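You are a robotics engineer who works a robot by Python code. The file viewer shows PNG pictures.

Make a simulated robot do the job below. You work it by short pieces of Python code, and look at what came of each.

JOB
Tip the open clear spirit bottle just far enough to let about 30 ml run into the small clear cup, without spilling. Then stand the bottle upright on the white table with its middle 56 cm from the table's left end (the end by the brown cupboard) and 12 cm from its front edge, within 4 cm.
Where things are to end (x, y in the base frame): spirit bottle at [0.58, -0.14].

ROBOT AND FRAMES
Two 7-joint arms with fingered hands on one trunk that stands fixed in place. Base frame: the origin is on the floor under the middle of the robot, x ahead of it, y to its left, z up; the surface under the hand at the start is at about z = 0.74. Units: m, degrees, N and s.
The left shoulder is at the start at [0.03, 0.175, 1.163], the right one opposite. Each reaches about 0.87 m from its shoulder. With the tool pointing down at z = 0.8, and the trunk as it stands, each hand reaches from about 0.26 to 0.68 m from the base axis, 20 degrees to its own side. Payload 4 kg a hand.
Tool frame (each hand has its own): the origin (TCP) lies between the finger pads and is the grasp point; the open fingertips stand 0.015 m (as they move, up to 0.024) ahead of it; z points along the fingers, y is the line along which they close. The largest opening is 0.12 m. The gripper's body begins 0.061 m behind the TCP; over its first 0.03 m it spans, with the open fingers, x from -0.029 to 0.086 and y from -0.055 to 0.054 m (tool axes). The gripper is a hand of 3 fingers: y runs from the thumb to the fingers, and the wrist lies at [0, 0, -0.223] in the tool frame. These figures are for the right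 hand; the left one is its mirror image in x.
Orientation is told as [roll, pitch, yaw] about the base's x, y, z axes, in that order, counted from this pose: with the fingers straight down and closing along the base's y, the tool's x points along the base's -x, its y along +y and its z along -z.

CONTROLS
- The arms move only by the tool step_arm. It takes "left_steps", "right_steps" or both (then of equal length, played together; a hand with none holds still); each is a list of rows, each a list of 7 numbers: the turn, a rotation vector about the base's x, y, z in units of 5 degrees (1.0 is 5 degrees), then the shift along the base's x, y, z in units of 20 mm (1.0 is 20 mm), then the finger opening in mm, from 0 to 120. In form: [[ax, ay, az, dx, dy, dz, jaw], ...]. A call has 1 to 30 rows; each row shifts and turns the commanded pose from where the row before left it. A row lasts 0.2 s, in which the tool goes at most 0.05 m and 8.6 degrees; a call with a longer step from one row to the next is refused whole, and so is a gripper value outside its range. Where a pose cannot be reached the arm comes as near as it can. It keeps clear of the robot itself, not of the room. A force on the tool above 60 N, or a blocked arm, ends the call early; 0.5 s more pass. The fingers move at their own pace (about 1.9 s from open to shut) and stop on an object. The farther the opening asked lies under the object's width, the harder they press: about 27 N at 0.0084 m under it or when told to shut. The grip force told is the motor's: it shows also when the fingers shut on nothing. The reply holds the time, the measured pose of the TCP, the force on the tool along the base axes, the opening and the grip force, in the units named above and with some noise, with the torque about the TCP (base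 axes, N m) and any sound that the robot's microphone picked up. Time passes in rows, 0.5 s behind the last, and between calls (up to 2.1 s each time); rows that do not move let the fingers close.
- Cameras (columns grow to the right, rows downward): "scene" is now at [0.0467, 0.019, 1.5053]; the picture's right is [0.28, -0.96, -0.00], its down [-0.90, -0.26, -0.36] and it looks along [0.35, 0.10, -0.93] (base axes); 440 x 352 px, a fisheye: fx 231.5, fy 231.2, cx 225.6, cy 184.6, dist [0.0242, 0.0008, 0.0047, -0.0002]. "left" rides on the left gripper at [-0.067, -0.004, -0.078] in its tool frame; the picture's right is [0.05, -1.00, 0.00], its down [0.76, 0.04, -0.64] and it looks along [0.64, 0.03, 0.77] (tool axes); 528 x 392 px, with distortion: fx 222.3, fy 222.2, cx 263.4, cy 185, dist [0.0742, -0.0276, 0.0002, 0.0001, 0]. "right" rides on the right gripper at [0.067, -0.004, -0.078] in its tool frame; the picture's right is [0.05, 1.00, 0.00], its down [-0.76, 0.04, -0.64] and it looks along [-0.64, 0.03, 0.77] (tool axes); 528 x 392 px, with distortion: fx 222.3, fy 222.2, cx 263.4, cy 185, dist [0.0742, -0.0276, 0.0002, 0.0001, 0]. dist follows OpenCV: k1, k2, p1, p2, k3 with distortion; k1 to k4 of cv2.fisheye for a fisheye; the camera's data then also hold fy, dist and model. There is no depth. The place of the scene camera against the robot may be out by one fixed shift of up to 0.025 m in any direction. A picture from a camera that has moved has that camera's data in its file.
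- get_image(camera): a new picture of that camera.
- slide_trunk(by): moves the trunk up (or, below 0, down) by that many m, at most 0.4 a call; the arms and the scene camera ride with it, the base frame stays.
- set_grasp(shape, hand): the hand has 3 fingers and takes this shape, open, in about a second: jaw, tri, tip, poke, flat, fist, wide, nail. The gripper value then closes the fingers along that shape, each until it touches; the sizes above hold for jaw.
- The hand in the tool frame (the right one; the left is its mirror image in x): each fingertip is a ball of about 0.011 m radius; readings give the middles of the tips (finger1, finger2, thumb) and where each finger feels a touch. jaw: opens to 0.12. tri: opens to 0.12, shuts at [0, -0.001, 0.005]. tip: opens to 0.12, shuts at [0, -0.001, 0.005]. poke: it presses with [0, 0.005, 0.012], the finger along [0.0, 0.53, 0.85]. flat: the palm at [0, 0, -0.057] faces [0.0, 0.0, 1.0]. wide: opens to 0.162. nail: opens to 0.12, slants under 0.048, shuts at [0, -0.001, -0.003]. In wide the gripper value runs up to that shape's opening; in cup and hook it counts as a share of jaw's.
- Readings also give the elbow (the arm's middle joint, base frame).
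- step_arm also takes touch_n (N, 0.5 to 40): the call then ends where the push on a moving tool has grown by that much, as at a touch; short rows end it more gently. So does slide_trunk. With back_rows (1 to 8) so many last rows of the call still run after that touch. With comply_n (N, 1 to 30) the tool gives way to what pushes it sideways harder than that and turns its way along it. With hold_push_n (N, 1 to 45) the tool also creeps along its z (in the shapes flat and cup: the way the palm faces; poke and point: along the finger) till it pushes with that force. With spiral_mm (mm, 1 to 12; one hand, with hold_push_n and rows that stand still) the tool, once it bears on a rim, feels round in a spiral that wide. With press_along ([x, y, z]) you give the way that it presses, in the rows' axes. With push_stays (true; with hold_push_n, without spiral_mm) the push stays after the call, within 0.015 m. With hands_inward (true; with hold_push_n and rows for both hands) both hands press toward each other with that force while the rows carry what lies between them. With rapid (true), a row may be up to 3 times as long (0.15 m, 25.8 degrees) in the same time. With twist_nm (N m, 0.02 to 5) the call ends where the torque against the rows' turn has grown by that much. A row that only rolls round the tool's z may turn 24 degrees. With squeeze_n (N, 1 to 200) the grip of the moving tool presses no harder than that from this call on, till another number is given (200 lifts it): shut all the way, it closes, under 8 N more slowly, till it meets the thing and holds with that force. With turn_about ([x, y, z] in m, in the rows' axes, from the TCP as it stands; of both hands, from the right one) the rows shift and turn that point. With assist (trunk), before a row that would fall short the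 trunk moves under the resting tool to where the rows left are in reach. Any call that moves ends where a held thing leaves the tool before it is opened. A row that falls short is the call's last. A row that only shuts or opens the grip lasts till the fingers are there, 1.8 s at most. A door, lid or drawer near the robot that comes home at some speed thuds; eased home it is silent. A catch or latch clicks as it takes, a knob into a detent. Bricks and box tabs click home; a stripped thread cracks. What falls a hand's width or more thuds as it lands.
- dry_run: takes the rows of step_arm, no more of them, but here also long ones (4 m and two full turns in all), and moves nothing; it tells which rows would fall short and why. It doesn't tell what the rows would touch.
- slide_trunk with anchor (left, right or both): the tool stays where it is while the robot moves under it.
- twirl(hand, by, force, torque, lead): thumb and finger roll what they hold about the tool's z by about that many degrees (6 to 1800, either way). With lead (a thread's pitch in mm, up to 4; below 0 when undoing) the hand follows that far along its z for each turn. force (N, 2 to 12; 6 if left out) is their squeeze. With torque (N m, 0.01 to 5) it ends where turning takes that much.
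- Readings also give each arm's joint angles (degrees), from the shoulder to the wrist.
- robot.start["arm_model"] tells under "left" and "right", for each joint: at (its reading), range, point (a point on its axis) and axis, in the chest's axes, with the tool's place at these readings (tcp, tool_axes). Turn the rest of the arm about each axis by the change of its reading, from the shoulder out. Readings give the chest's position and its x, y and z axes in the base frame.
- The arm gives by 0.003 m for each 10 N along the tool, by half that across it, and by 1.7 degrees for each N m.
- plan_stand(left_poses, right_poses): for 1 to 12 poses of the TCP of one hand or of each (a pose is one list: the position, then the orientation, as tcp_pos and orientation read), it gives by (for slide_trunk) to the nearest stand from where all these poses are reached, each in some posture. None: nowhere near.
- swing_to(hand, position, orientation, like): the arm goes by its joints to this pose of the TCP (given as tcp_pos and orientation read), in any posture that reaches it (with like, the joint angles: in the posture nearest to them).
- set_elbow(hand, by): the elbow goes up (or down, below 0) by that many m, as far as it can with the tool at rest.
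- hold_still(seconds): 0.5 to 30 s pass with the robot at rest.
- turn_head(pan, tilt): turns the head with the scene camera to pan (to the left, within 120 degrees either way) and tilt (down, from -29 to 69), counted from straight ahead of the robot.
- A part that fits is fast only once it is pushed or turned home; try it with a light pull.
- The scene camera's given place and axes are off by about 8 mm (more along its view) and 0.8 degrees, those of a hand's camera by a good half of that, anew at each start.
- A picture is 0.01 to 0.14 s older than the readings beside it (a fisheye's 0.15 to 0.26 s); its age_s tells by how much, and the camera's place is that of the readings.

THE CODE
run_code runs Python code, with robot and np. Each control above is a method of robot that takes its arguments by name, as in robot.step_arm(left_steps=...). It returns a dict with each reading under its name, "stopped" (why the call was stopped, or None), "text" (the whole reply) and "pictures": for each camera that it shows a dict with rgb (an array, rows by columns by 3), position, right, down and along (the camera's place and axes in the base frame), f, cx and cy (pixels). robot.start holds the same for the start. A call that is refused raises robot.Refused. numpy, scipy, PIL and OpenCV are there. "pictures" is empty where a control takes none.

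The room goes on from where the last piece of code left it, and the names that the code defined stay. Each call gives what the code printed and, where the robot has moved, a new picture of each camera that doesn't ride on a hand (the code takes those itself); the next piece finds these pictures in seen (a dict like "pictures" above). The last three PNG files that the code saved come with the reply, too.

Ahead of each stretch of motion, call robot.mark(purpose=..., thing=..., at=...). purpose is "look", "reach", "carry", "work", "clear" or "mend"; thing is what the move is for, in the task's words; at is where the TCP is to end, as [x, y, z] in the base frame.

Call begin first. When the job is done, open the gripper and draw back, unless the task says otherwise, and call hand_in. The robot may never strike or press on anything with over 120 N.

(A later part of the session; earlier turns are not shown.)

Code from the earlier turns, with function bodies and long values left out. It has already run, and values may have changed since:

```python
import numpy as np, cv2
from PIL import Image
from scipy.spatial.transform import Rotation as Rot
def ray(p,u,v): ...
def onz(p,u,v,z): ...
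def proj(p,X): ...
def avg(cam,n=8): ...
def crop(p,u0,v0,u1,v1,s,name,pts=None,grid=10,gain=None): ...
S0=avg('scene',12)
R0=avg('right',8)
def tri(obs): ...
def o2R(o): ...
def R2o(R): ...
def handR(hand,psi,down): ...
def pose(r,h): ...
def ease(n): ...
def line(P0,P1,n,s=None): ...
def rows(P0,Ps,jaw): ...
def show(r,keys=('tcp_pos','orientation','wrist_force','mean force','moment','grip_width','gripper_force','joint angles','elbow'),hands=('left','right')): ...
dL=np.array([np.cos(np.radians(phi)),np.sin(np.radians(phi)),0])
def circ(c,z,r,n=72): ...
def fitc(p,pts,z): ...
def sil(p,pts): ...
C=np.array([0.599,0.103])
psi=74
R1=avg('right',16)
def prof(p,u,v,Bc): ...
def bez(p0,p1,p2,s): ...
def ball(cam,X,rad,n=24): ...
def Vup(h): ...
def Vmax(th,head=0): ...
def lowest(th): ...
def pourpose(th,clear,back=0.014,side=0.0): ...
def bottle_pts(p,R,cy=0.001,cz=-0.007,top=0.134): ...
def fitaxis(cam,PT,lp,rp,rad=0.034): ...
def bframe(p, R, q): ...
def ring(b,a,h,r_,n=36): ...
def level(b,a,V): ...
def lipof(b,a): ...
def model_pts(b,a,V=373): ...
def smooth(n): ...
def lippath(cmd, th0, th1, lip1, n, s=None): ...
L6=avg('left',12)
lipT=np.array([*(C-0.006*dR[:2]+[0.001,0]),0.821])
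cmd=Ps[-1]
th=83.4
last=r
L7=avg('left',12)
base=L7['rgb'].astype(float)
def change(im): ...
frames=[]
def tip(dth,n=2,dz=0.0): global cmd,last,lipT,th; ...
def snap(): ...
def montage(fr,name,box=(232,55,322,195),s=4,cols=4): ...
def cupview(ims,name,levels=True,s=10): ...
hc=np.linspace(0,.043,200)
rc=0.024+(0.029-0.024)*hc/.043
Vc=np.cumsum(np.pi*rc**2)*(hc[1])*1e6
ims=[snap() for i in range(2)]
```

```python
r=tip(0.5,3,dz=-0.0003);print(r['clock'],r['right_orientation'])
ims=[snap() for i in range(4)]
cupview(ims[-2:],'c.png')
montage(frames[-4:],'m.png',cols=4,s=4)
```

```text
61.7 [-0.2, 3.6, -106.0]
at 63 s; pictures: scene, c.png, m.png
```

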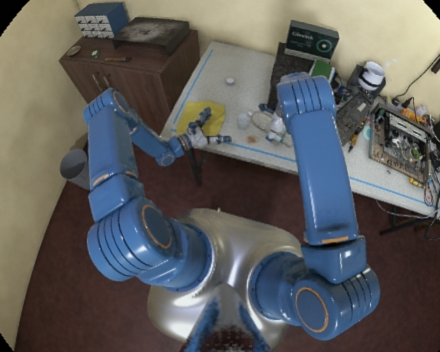

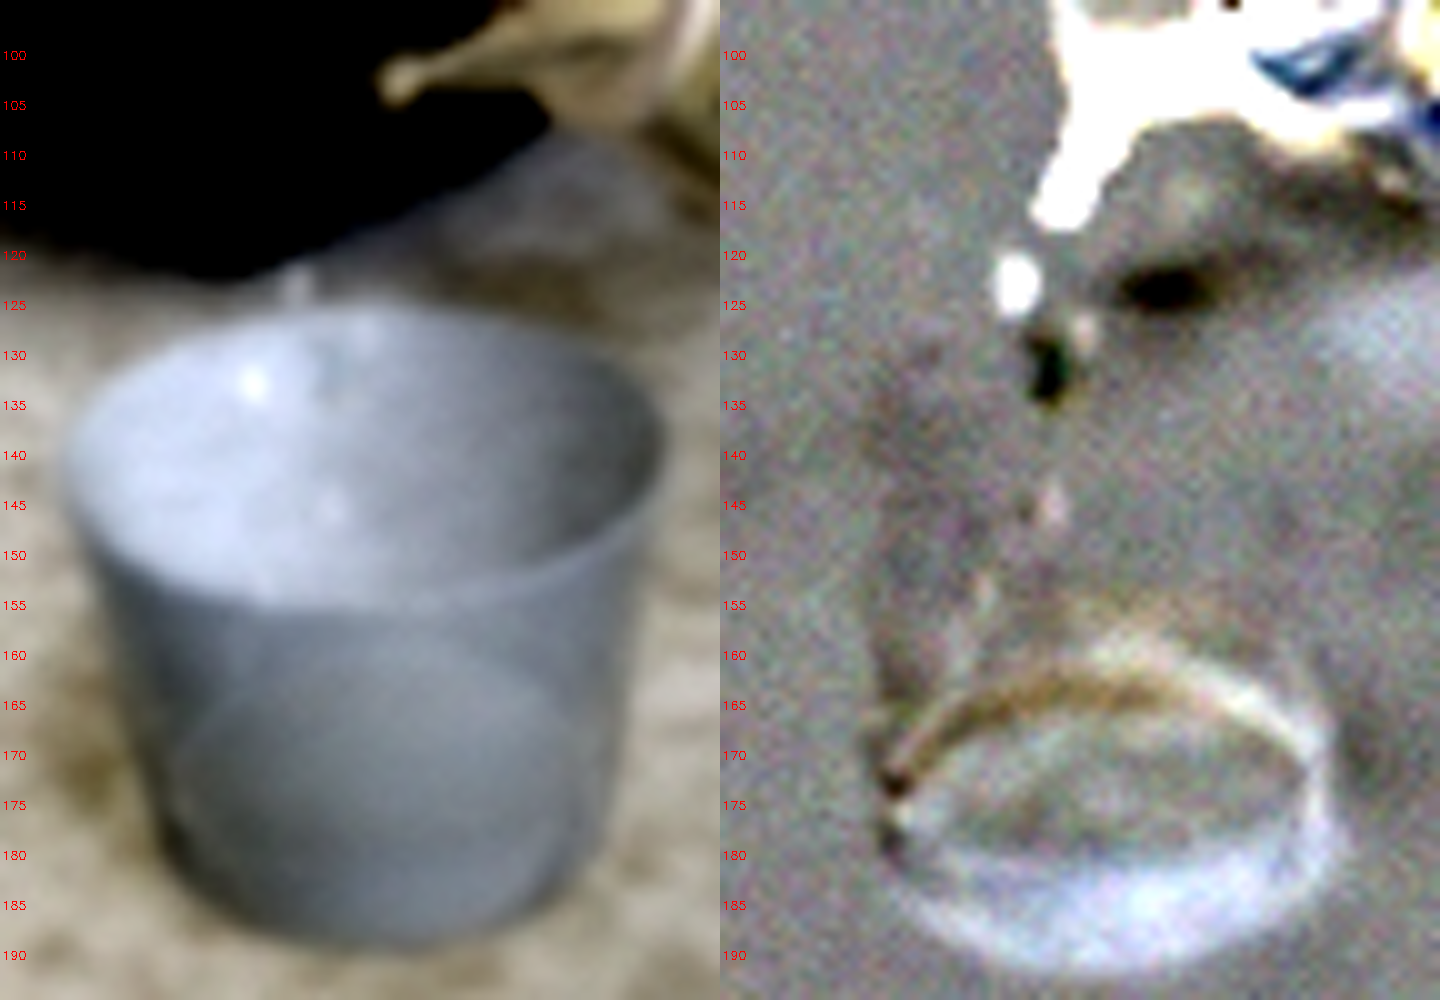

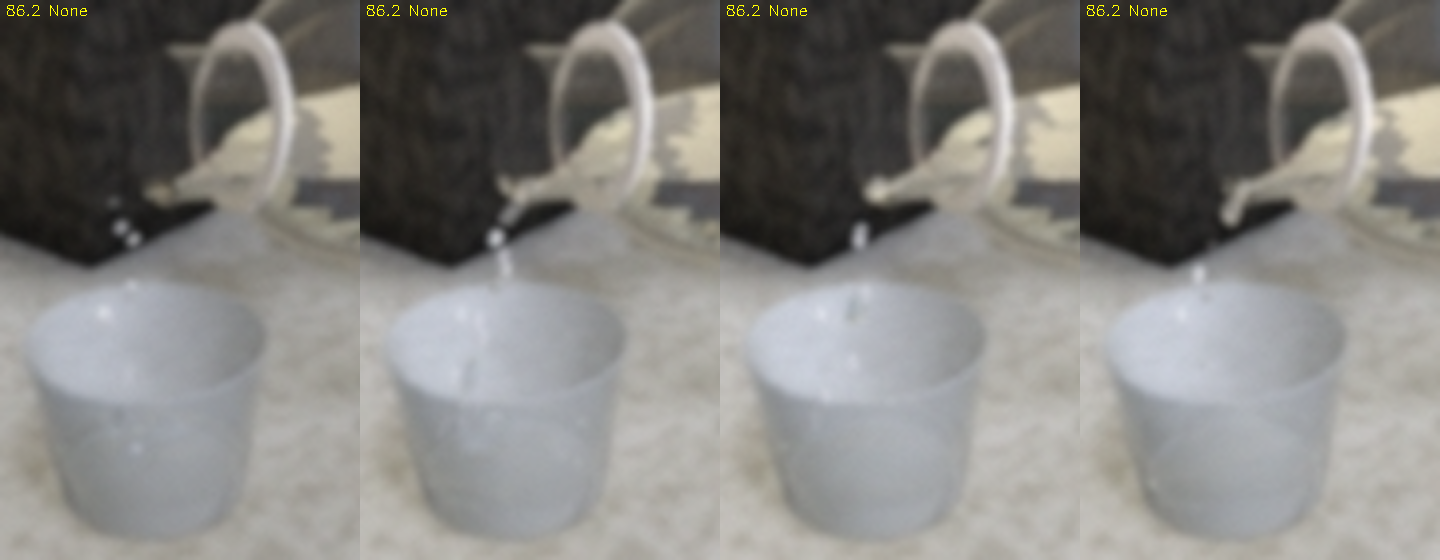

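```python
ims=[snap() for i in range(2)]
cupview(ims,'c.png')
montage(frames[-2:],'m.png',cols=2,s=6)
```

```text
at 66 s; pictures: c.png, m.png
```

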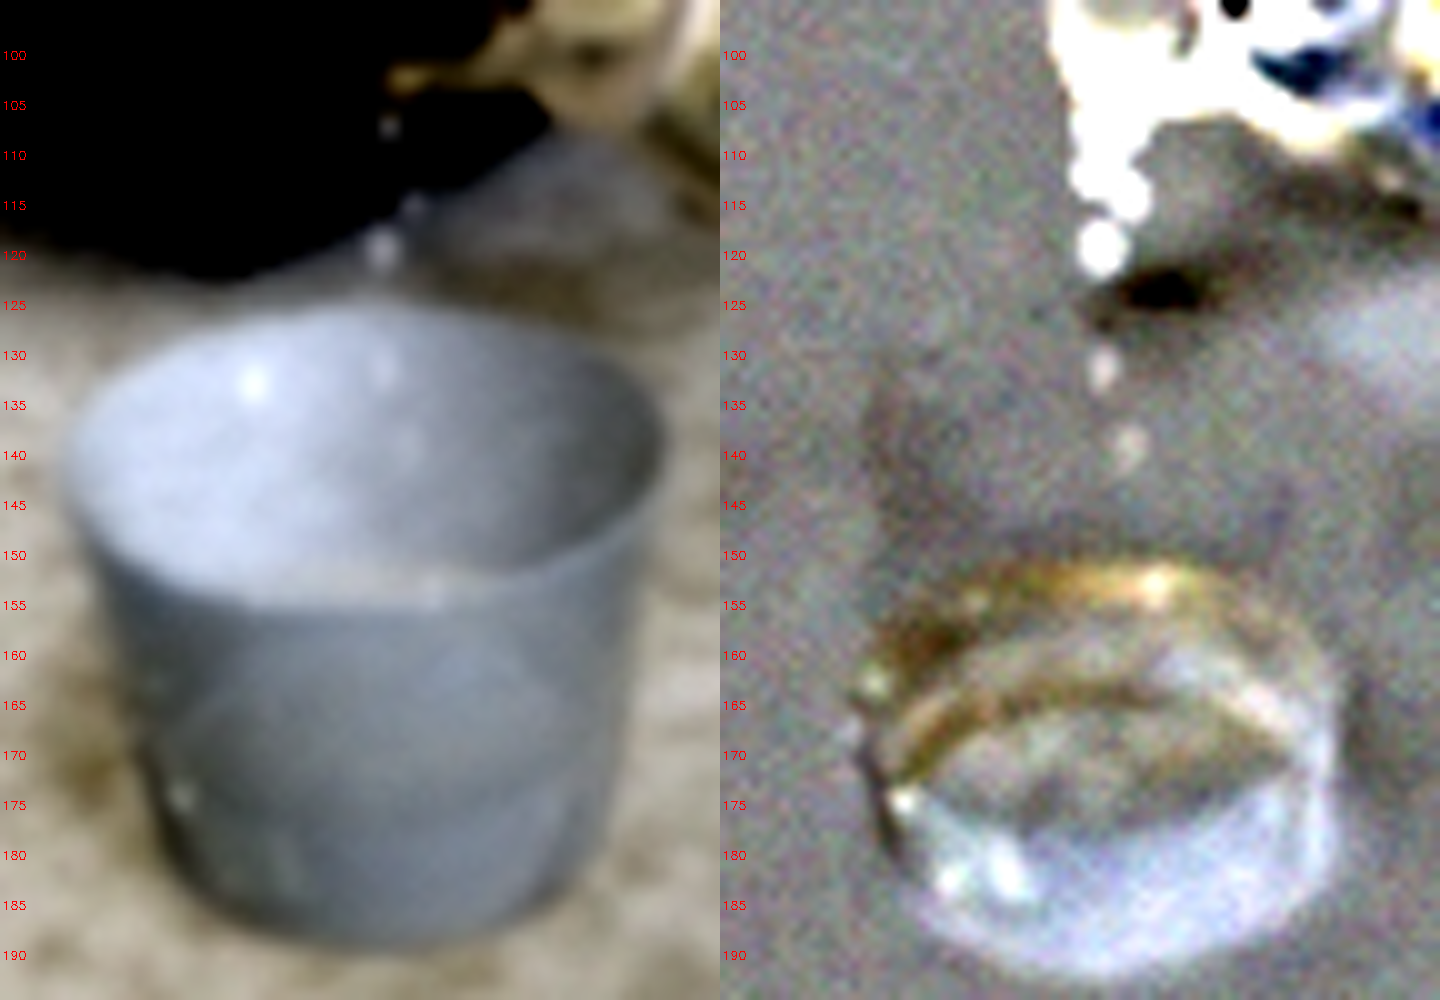

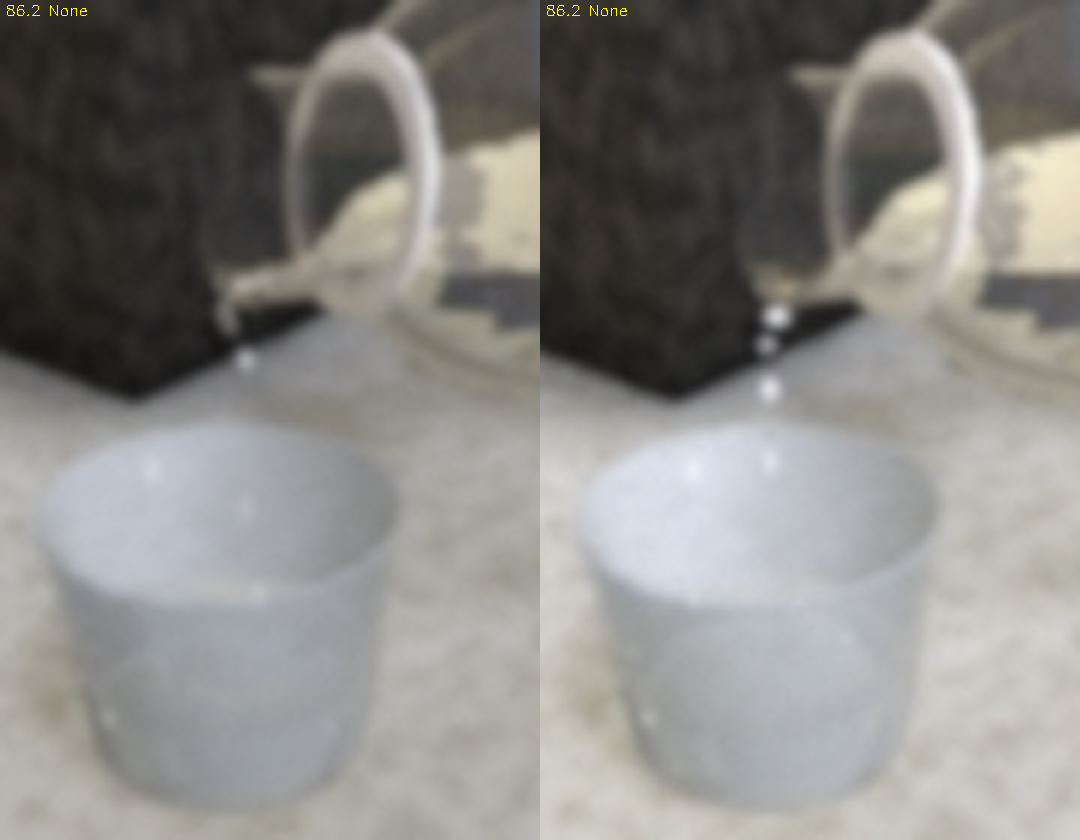

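```python
lipT=lipT+[0,0,0.013]
Ps=lippath(cmd,th,80.5,lipT,6,s=np.array([.14,.36,.6,.8,.94,1.]))
r=robot.step_arm(right_steps=rows(cmd,Ps,40));last=r;cmd=Ps[-1];th=80.5
show(r,keys=('tcp_pos','orientation','grip_width','gripper_force'),hands=['right'])
r=robot.hold_still(seconds=6);last=r;show(r,keys=('mean force',),hands=['right'])
ims=[snap() for i in range(12)]
cupview(ims,'c.png')
L8=avg('left',8);R8=avg('right',4)
crop(L8,220,20,480,220,5,'l.png',grid=10)
crop(R8,0,0,528,392,2,'r.png',grid=40)
```

```text
t 70.1 stopped None
right {'tcp_pos': [0.5704, -0.029, 0.7968], 'orientation': [-0.7, 9.5, -106.1], 'grip_width': 0.0553, 'gripper_force': 18.0}
t 76.4 stopped None
right {'mean force': [0.07, 0.02, -3.18]}
at 76 s; pictures: scene, c.png, l.png, r.png
```

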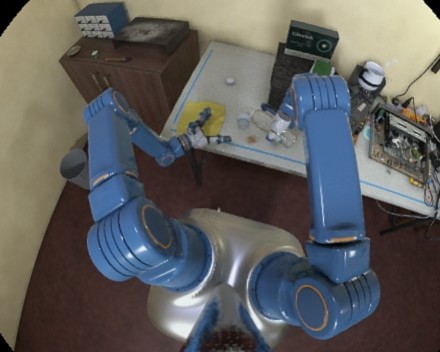

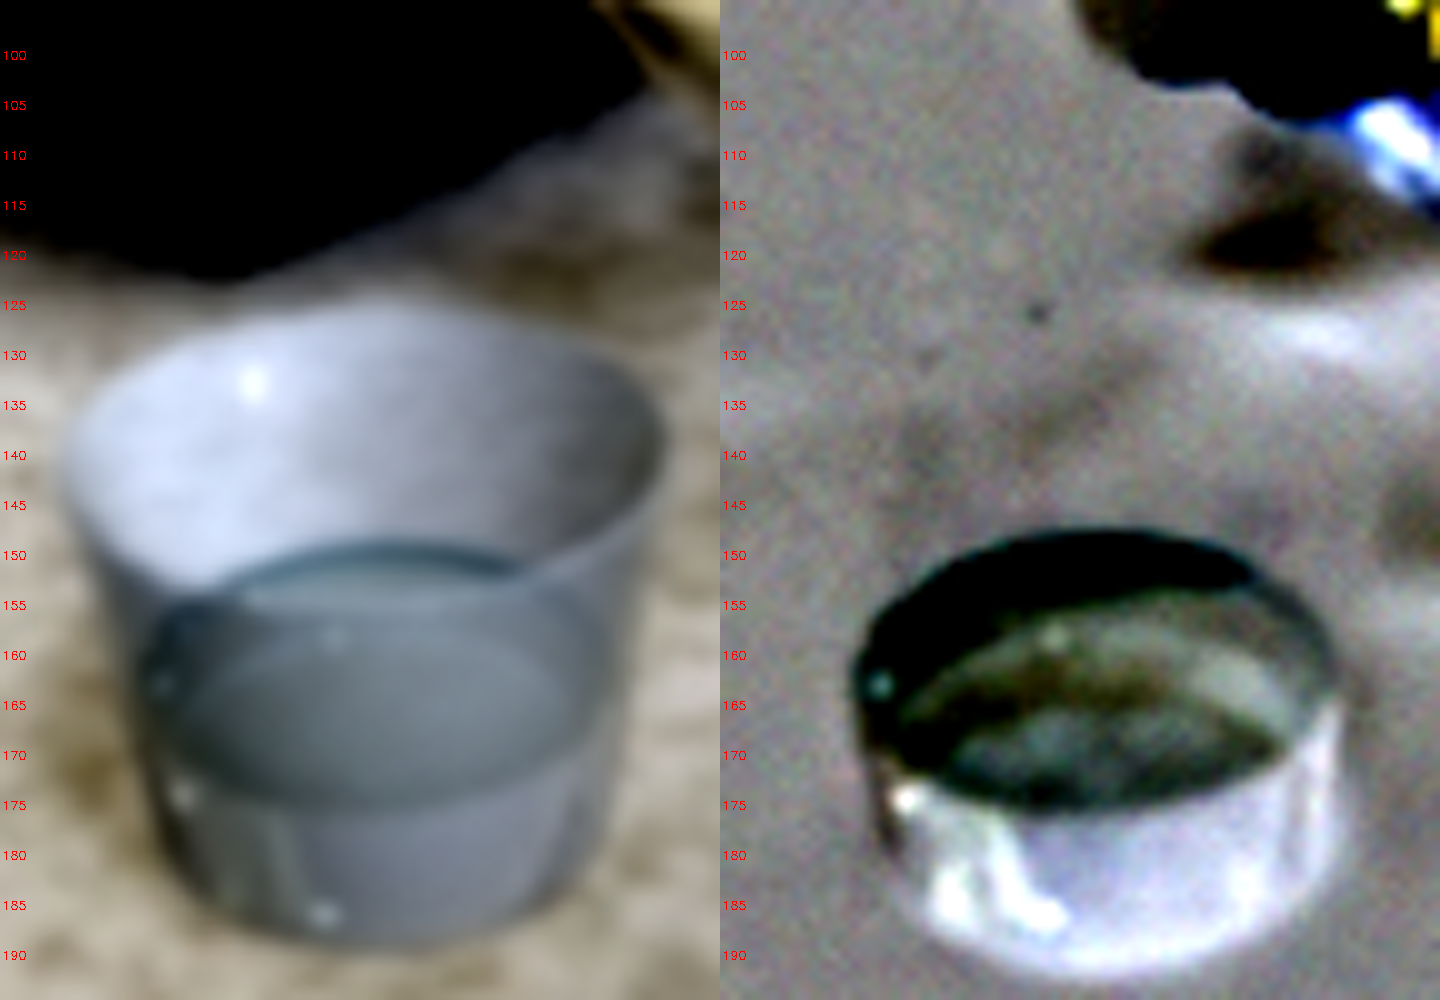

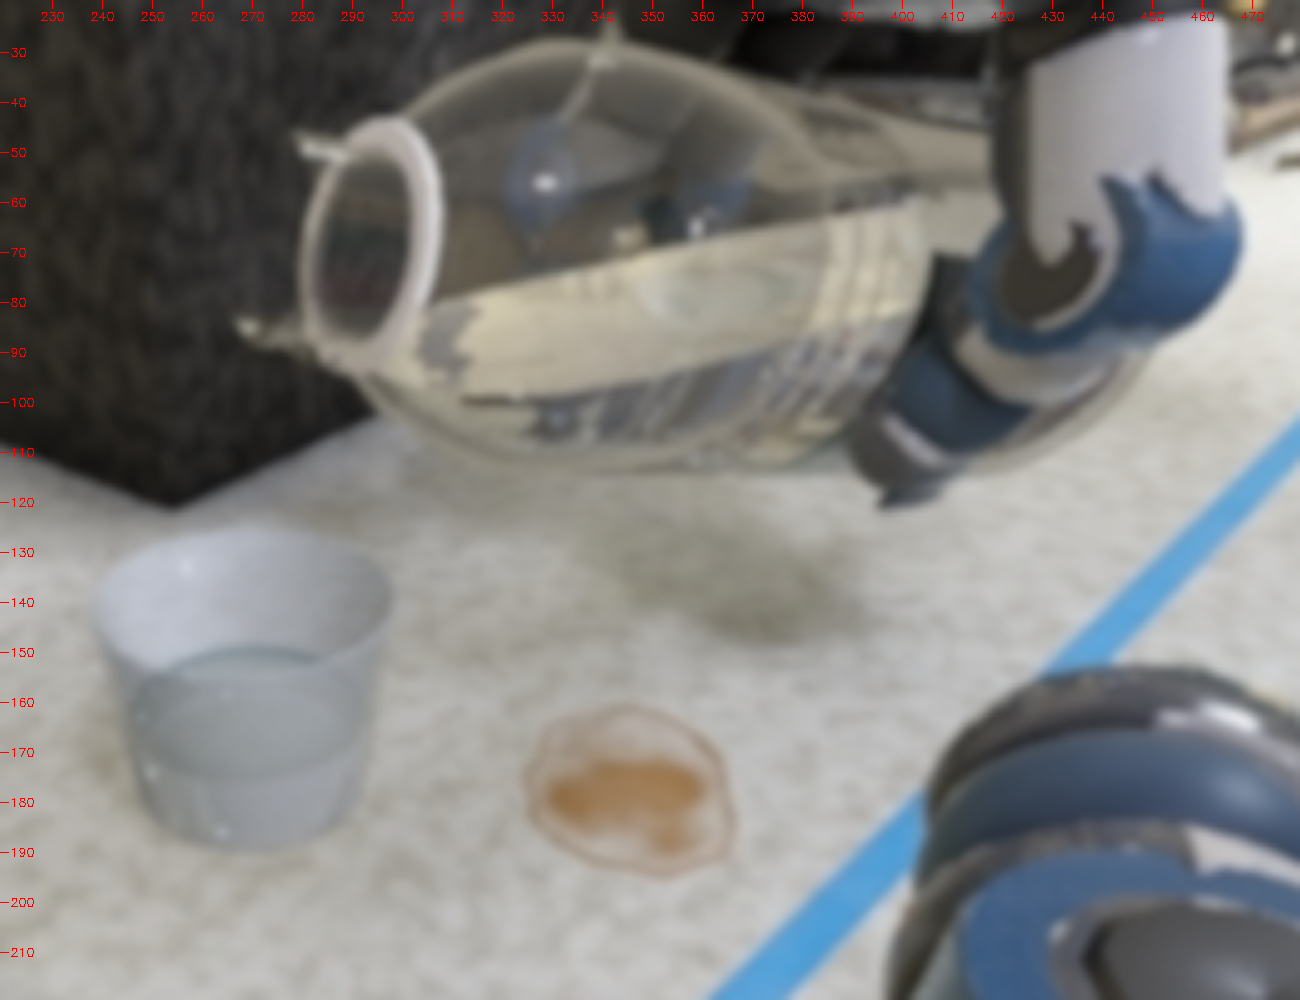

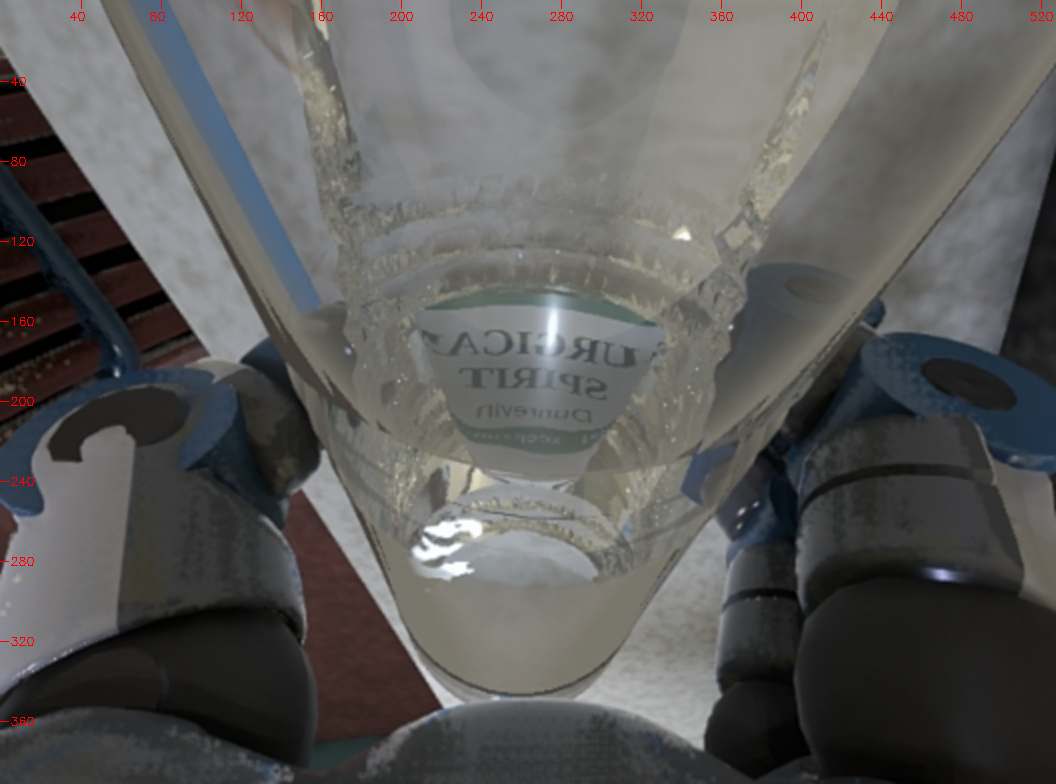

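```python
lv=[(245.8,162),(250,155),(258,150.3),(270,148.4),(282,150.8),(290,156),(293,161.5),(289,169.5),(280,174.3),(268,176.2),(256,174.3),(249,170)]
for z in [.757,.759,.761]: print(z,fitc(L8,lv,z))
print('floor',fitc(L7,[(249,175),(254,168),(262,165),(272,164),(283,166.5),(289,171.5),(290.5,177)],.743))
def edge(P,u,v0,v1,sg):
    g=cv2.GaussianBlur(P['rgb'].astype(float).mean(2),(0,0),.8)[:,u-1:u+2].mean(1);d=sg*np.gradient(g)
    i=v0+np.argmax(d[v0:v1]);return i+0.5*(d[i-1]-d[i+1])/(d[i-1]-2*d[i]+d[i+1])
PT6=(np.array([0.5704,-0.029,0.7982]),o2R([-0.2,10.7,-106.1]));PT7=(np.array([0.5691,-0.0294,0.7936]),o2R([-0.2,6.8,-106.0]));PT8=pose(last,'right')
for nm,P,PT in [('before',L6,PT6),('before',L7,PT7),('after',L8,PT8)]:
    b,a=bframe(*PT,[-0.002,-0.013,-2.5,-5.4,0.114])
    us=[316,322,330,336,368,374]
    ob=[]
    def pred(V):
        pts=proj(P,level(b,a,V)[1]);n=len(pts)//2
        return [np.interp(us,c[np.argsort(c[:,0]),0],c[np.argsort(c[:,0]),1]) for c in (pts[:n],pts[n:])]
    far=np.minimum(*pred(360))
    ob=np.array([edge(P,u,int(f)-5,int(f)+6,1) for u,f in zip(us,far)])
    Vs=np.arange(290,420,10);e=[(np.minimum(*pred(V))-ob).mean() for V in Vs]
    print(nm,ob.round(1),np.interp(0,e[::-1],Vs[::-1]).round(1))
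```

```text
0.757 (array([0.6023, 0.1001, 0.0257]), np.float64(0.0009))
0.759 (array([0.6001, 0.102 , 0.0253]), np.float64(0.0009))
0.761 (array([0.5979, 0.104 , 0.0249]), np.float64(0.0009))
floor (array([0.597 , 0.1051, 0.0228]), np.float64(0.0006))
before [75.5 74.  72.  71.  64.1 63. ] 368.6
before [80.1 78.6 76.8 75.6 68.2 67.2] 384.1
after [77.8 76.6 74.4 73.2 65.9 64.9] 360.7
at 76 s; pictures: none, as the robot has not moved
```

```python
print('plate',tri([(S0,343,145.5),(R0,236,113)]),tri([(S0,322,125),(R0,293,146)]))
psi2=55;d2=np.array([np.cos(np.radians(psi2)),np.sin(np.radians(psi2)),0])
Rf=handR('right',psi2,5.4)
base_t=np.array([-0.081,0.001,-0.006])
Tg=np.array([0.58,-0.14,0.742])
Pf=Tg-Rf@base_t;print(Pf)
n=28;Ps=[]
tt=np.arange(1,n+1)/n
for t in tt:
    s1=0.5-0.5*np.cos(np.pi*t); u=np.clip((t-.1)/.9,0,1);s2=0.5-0.5*np.cos(np.pi*u)
    thh=80.5+(5.4-80.5)*s1;Rn=handR('right',psi+(psi2-psi)*s2,thh)
    tb=np.radians(thh-5.4)
    low=0.081*np.cos(tb)+0.033*np.sin(tb)-0.013*np.sin(np.radians(thh))
    if t==tt[0]: cl0=cmd[0][2]-0.742-low
    cl=cl0+(0.016-cl0)*s1+0.016*np.sin(np.pi*t)**2
    xy=cmd[0][:2]+(Pf[:2]-cmd[0][:2])*s2
    Ps.append((np.array([*xy,0.742+cl+low]),Rn))
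rr=rows(cmd,Ps,40);print(cl0,np.abs(rr).max(0).round(2),Ps[-1][0])
d=robot.dry_run(right_steps=rr);print(d['text'])
if 'every row is in reach' in d['text']:
    robot.mark(purpose='carry',thing='spirit bottle',at=[float(x) for x in Pf])
    r=robot.step_arm(right_steps=rr);last=r;cmd=Ps[-1]
    show(r,keys=('tcp_pos','orientation','wrist_force','grip_width','gripper_force','fingertips','touch'),hands=['right'])
    R9=avg('right',6);L9=avg('left',8)
    crop(R9,0,0,528,392,2,'r.png',grid=40)
    crop(L9,228,0,528,200,4,'l.png',grid=20)
```

```text
plate (array([ 0.6242, -0.326 ,  0.7479]), [0.0086, 0.0086]) (array([ 0.676 , -0.2136,  0.7716]), [0.0065, 0.0065])
[ 0.58697928 -0.12828911  0.82207587]
0.01504365917689799 [ 0.77  0.36  0.24  0.05  0.31  0.26 40.  ] [ 0.58697928 -0.12828911  0.83777659]
every row is in reach
right fingertips at the last pose, as now bent (base frame): [[0.622, -0.147, 0.853], [0.62, -0.149, 0.823], [0.557, -0.105, 0.839]]
t 82.2 stopped None
right {'tcp_pos': [0.5874, -0.1295, 0.8391], 'orientation': [1.0, 84.6, -123.8], 'wrist_force': [-0.6, 0.3, -2.9], 'grip_width': 0.0549, 'gripper_force': 18.3, 'fingertips': [[0.015, 0.0386, 0.004], [-0.0162, 0.0392, 0.0046], [-0.0006, -0.0382, 0.0027]], 'touch': [[0.0146, 0.0313, 0.0015], [-0.0167, 0.0319, 0.0027], [0.0001, -0.0301, 0.0017]]}
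at 82 s; pictures: scene, r.png, l.png
```

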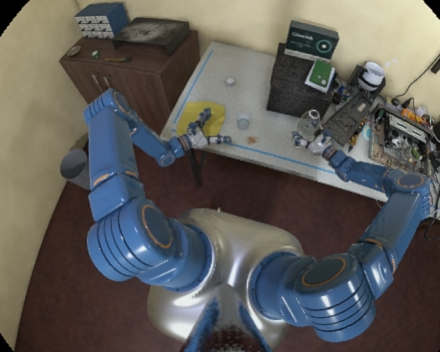

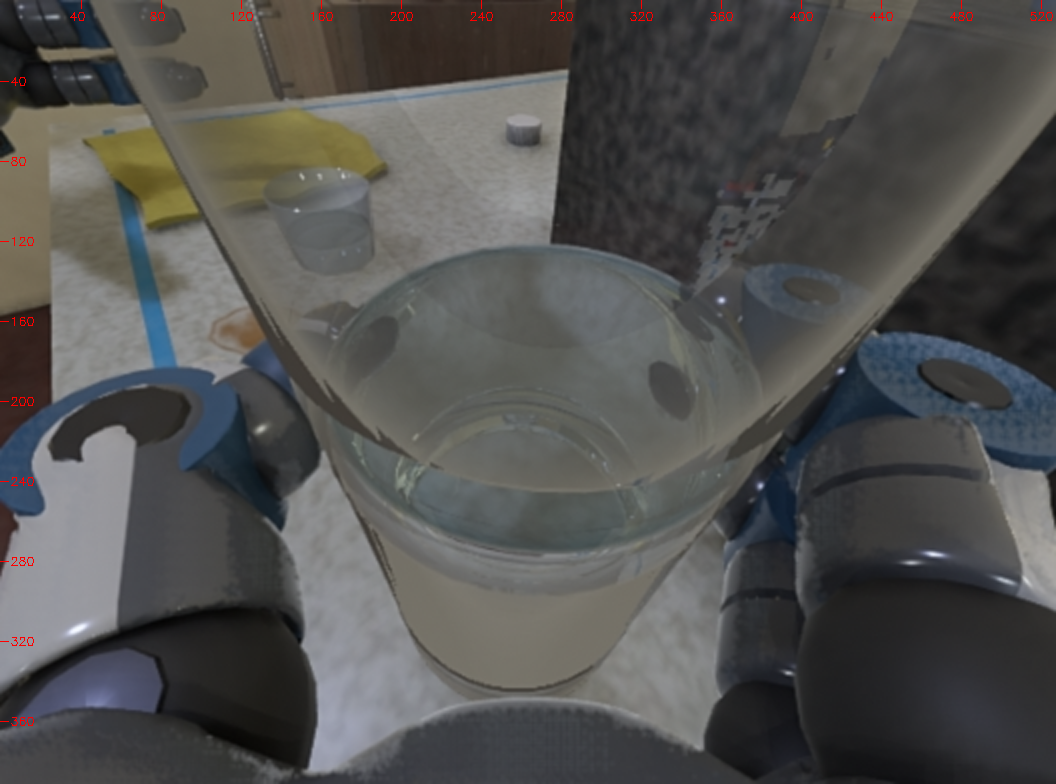

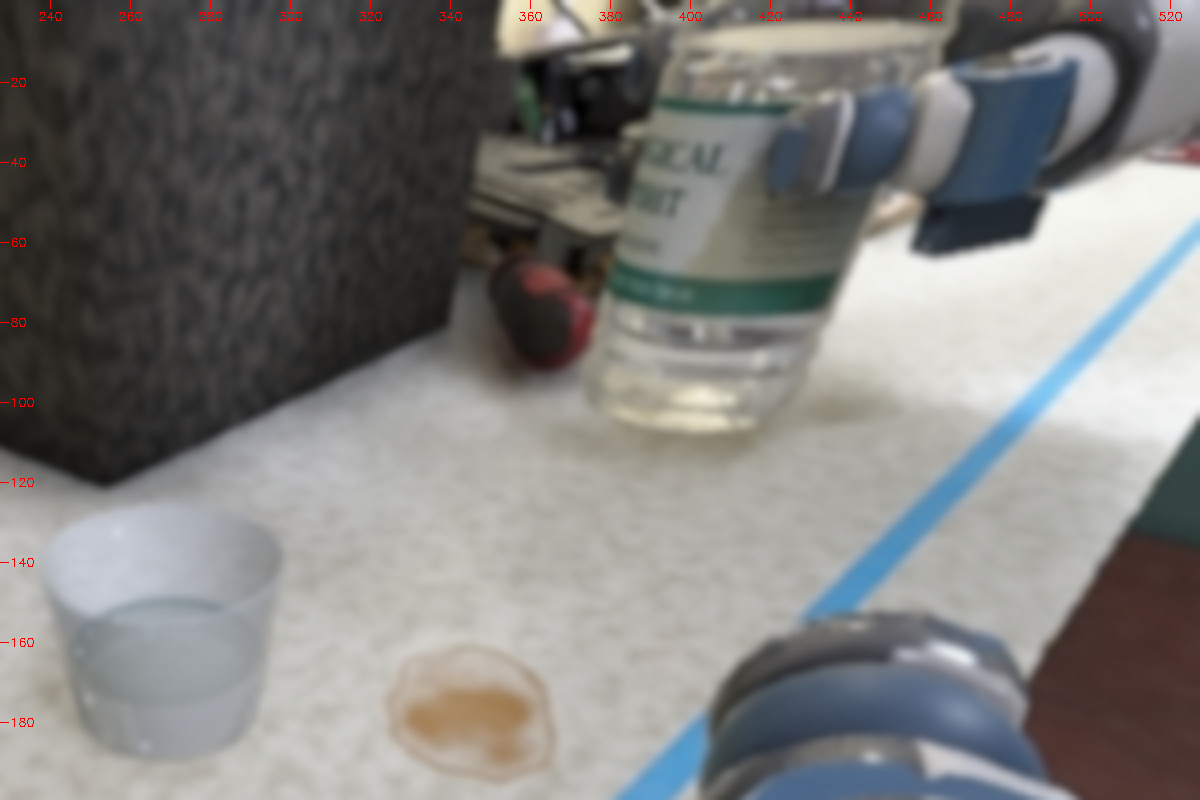

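```python
PT9=pose(last,'right')
ax=fitaxis(R9,PT9,[(51,5),(85,80),(174,250),(199,300)],[(527,58),(486,105),(362,258),(325,305)]);print(ax)
ay,az=ax[1][0]-0.1,ax[1][1]+0.5
a_t=np.array([1,np.tan(np.radians(ay)),np.tan(np.radians(az))]);a_t/=np.linalg.norm(a_t)
aw=PT9[1]@a_t;cr=np.cross(aw,[0,0,1.]);print('lean deg',np.degrees(np.linalg.norm(cr)),aw)
if np.degrees(np.linalg.norm(cr))<4:
    Rn=Rot.from_rotvec(cr).as_matrix()@cmd[1]
    P1=(cmd[0]+[0,0,-0.009],Rn)
    Ps=line(cmd,P1,3,s=np.array([.33,.67,1.]))+[(P1[0]+[0,0,-0.003*k],Rn) for k in range(1,6)]
    r=robot.step_arm(right_steps=rows(cmd,Ps,40),touch_n=2.5);last=r
    show(r,keys=('tcp_pos','orientation','wrist_force','grip_width','gripper_force'),hands=['right'])
    r=robot.hold_still(seconds=0.6);last=r;show(r,keys=('tcp_pos','mean force'),hands=['right'])
    L10=avg('left',6);R10=avg('right',4)
    crop(L10,340,0,528,140,6,'l.png',grid=20);crop(R10,0,0,528,392,2,'r.png',grid=40)
```

```text
(array([ 0.0013, -0.0197]), array([-0.5, -6.4]), array([-0.0002,  0.0002,  0.0001, -0.0001,  0.0001, -0.0001,  0.    ,
       -0.    ]))
lean deg 0.8533080284618528 [-1.48900873e-02 -2.96279042e-04  9.99889093e-01]
t 84.0 stopped stopped in row 7 (right hand): the force on the tool changed by as much as was asked; the commanded pose now lies on the row's line, as far along as the tool got
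right {'tcp_pos': [0.5872, -0.1289, 0.8253], 'orientation': [-7.6, 84.1, -132.3], 'wrist_force': [0.3, 0.8, -1.4], 'grip_width': 0.0549, 'gripper_force': 18.5}
t 84.7 stopped None
right {'tcp_pos': [0.5873, -0.1288, 0.8253], 'mean force': [-0.21, 0.1, -1.63]}
at 85 s; pictures: scene, l.png, r.png
```

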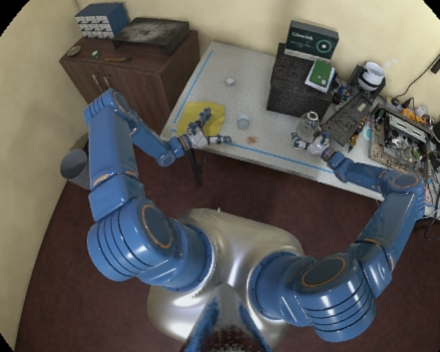

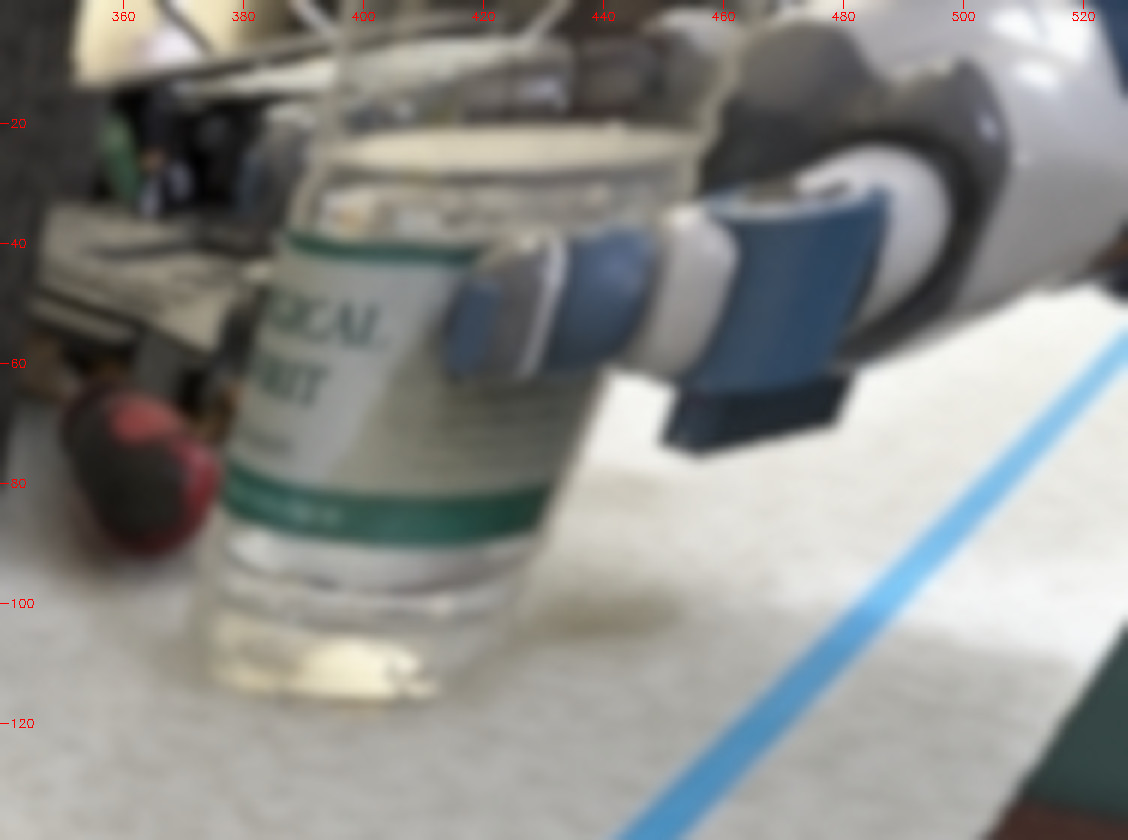

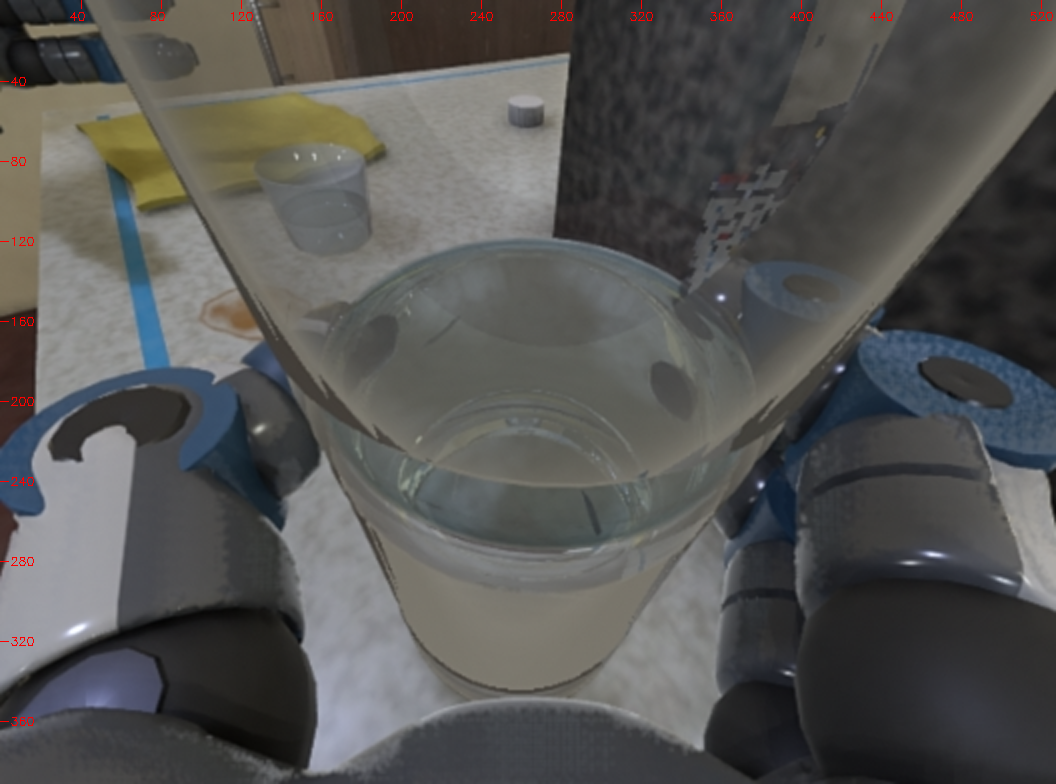

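```python
p,R=pose(last,'right');PLc=pose(last,'left')
endR=p-0.13*d2+[0,0,0.07]
robot.mark(purpose='clear',thing='spirit bottle',at=[float(x) for x in endR])
r=robot.step_arm(right_steps=[[0,0,0,0,0,-0.05,40],[0,0,0,0,0,0,112]]);last=r
show(r,keys=('tcp_pos','wrist_force','grip_width','gripper_force'),hands=['right'])
if r['right_grip_width']>0.1:
    p,R=pose(last,'right');s=ease(12)
    Ps=[(x,R) for x in bez(p,p-0.085*d2+[0,0,0.01],endR,s)]
    Pl=[(PLc[0]+t*(-0.06*dL+np.array([0,0,0.07])),PLc[1]) for t in s]
    rr=rows((p,R),Ps,[112]*3+[120]*9);ll=rows(PLc,Pl,120)
    d=robot.dry_run(right_steps=rr,left_steps=ll);print(d['text'])
    if 'every row is in reach' in d['text']:
        r=robot.step_arm(right_steps=rr,left_steps=ll);last=r;show(r,keys=('tcp_pos','wrist_force','grip_width'))
    R11=avg('right',8);L11=avg('left',8);S11=avg('scene',8)
    crop(R11,0,0,528,392,2,'r.png',grid=40);crop(L11,0,0,528,392,2,'l.png',grid=40);crop(S11,150,50,400,200,5,'s.png',grid=20)
```

```text
t 86.6 stopped None
right {'tcp_pos': [0.5867, -0.1297, 0.8234], 'wrist_force': [0.1, -0.5, 0.5], 'grip_width': 0.1109, 'gripper_force': 0.0}
every row is in reach
left fingertips at the last pose, as now bent (base frame): [[0.519, 0.273, 0.91], [0.52, 0.273, 0.88], [0.422, 0.168, 0.895]]
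right fingertips at the last pose, as now bent (base frame): [[0.57, -0.268, 0.909], [0.569, -0.269, 0.879], [0.459, -0.194, 0.896]]
t 89.4 stopped None
left {'tcp_pos': [0.4682, 0.2232, 0.8948], 'wrist_force': [-0.1, 0.3, 1.0], 'grip_width': 0.1199}
right {'tcp_pos': [0.5122, -0.2343, 0.8947], 'wrist_force': [-0.1, -0.4, -0.1], 'grip_width': 0.1191}
at 89 s; pictures: scene, r.png, l.png, s.png
```

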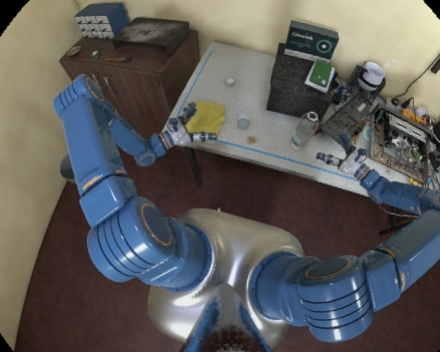

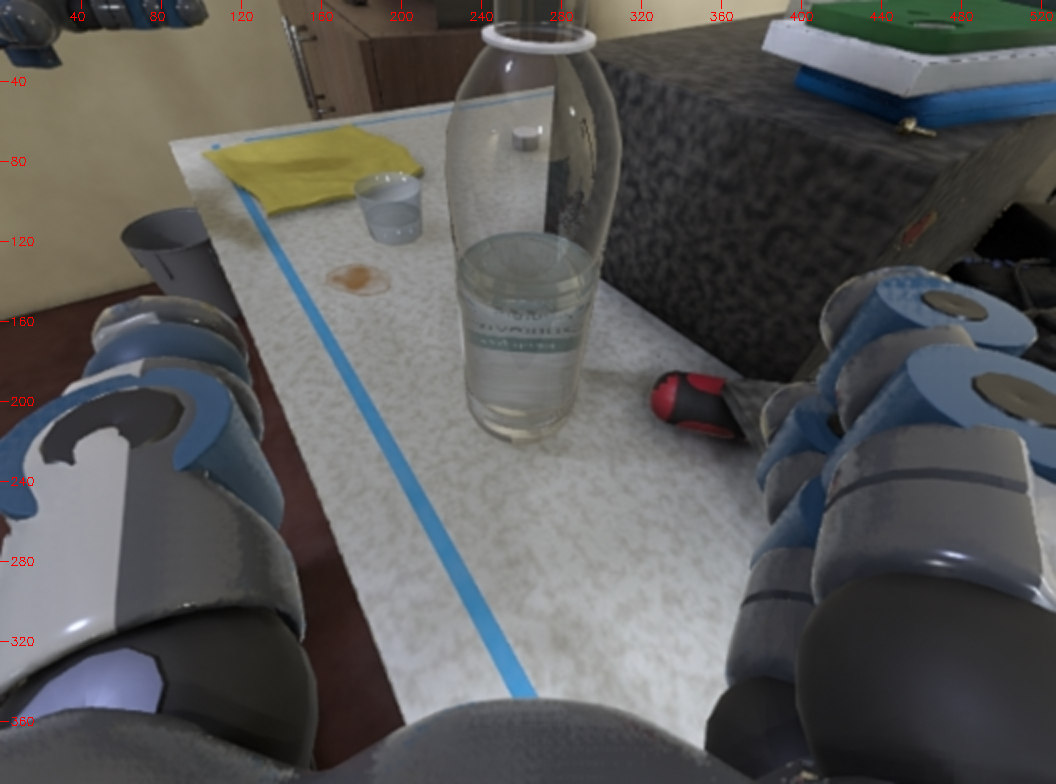

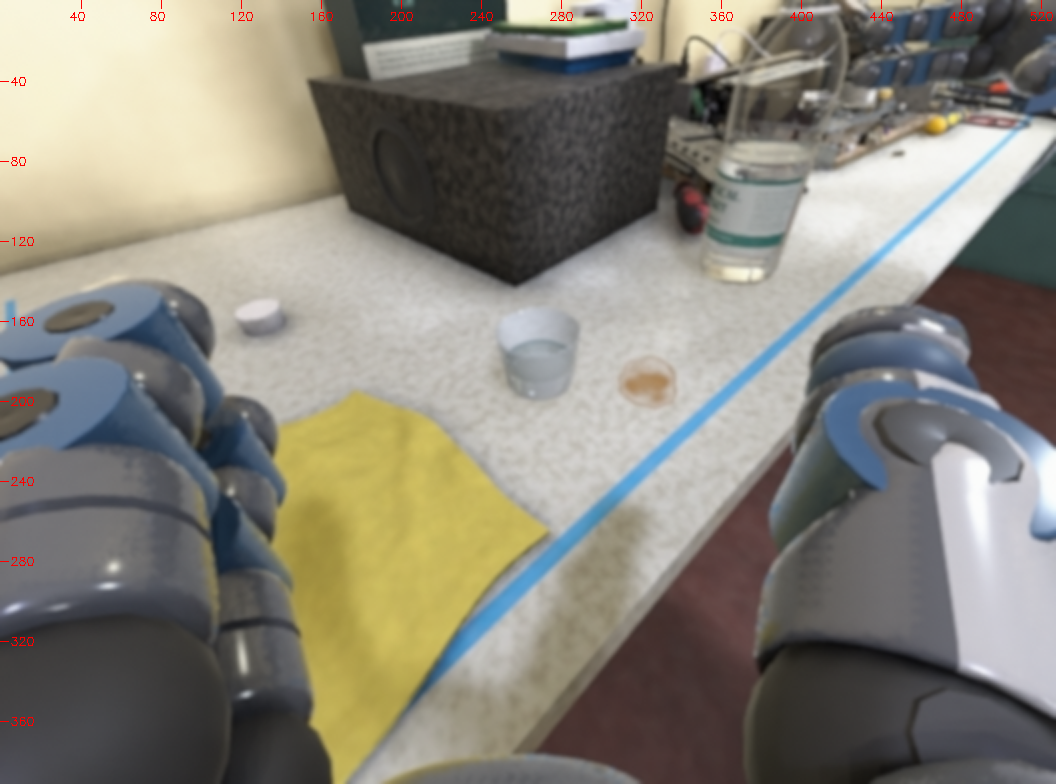

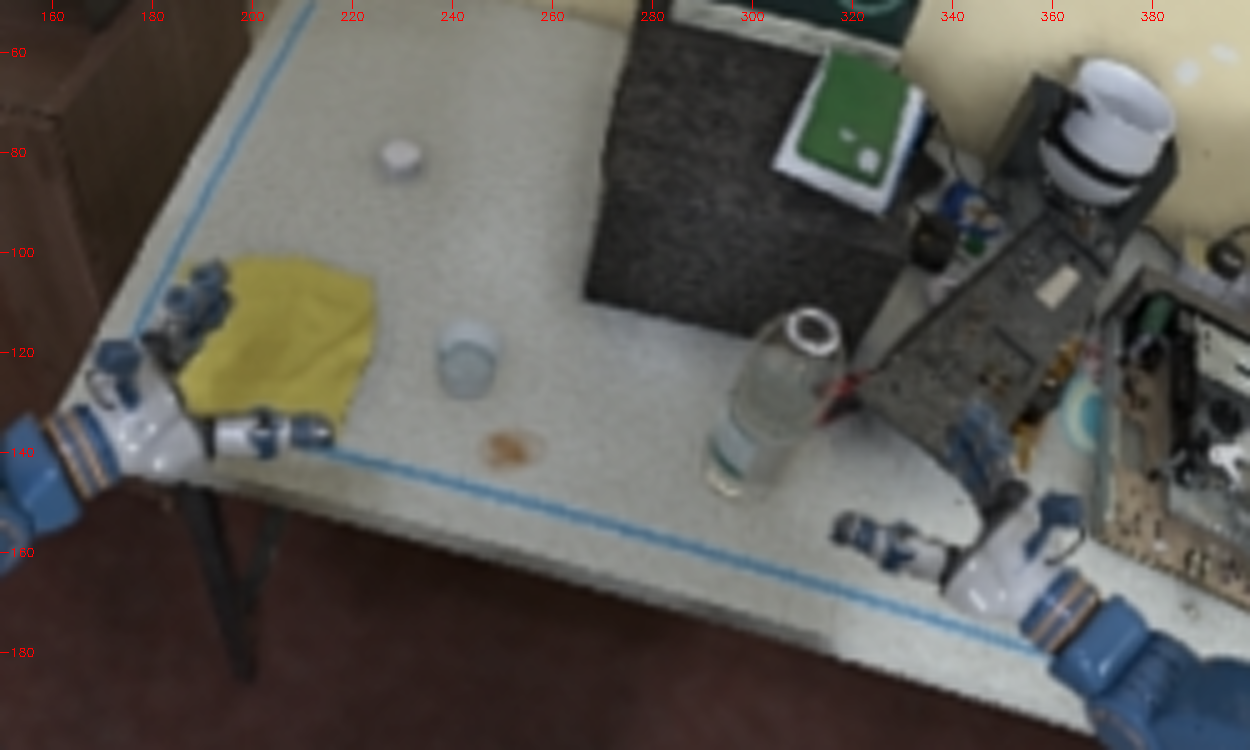

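```python
bb=[(234,205),(240,214),(250,219.5),(260,221),(271,219.5),(281,213.5),(287.5,204)]
fc=fitc(R11,bb,.743);print('base',fc)
print('ring',tri([(R11,268.5,19.5),(S11,312.3,115.7)]))
print('corner',onz(R11,85,71,.742),'front edge',onz(R11,160,240,.742),onz(R11,200,357,.742),'left end',onz(R11,200,53.5,.742))
def ringz(P,pts,rad):
    best=min(((abs(fitc(P,pts,z)[0][2]-rad),z) for z in np.arange(.83,.875,.0005)));return best[1],fitc(P,pts,best[1])
crop(R11,220,105,310,185,11,'r.png',gain=(30,180))
crop(L11,240,145,300,205,14,'l.png',gain=(90,220),grid=5)
for nm,P,pt,Bc in [('before',R1,(263,128.5),np.array([0.5758,0.0082])),('after',R11,(264,116),fitc(R11,bb,.746)[0][:2])]:
    d=ray(P,*pt);o=P['position'];dh_=np.linalg.norm(d[:2]);dist=np.linalg.norm(Bc-o[:2])+0.0325
    print(nm,'level z',o[2]+d[2]/dh_*dist)
```

```text
base (array([ 0.5841, -0.1337,  0.0366]), np.float64(0.0006))
ring (array([ 0.5818, -0.1293,  0.931 ]), [0.0062, 0.0062])
corner [0.45292095 0.43381154 0.742     ] front edge [ 0.45637021 -0.123479    0.742     ] [ 0.45221621 -0.24460263  0.742     ] left end [0.75380442 0.45021967 0.742     ]
before level z 0.8590629035247277
after level z 0.8467954487825886
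at 89 s; pictures: r.png, l.png
```

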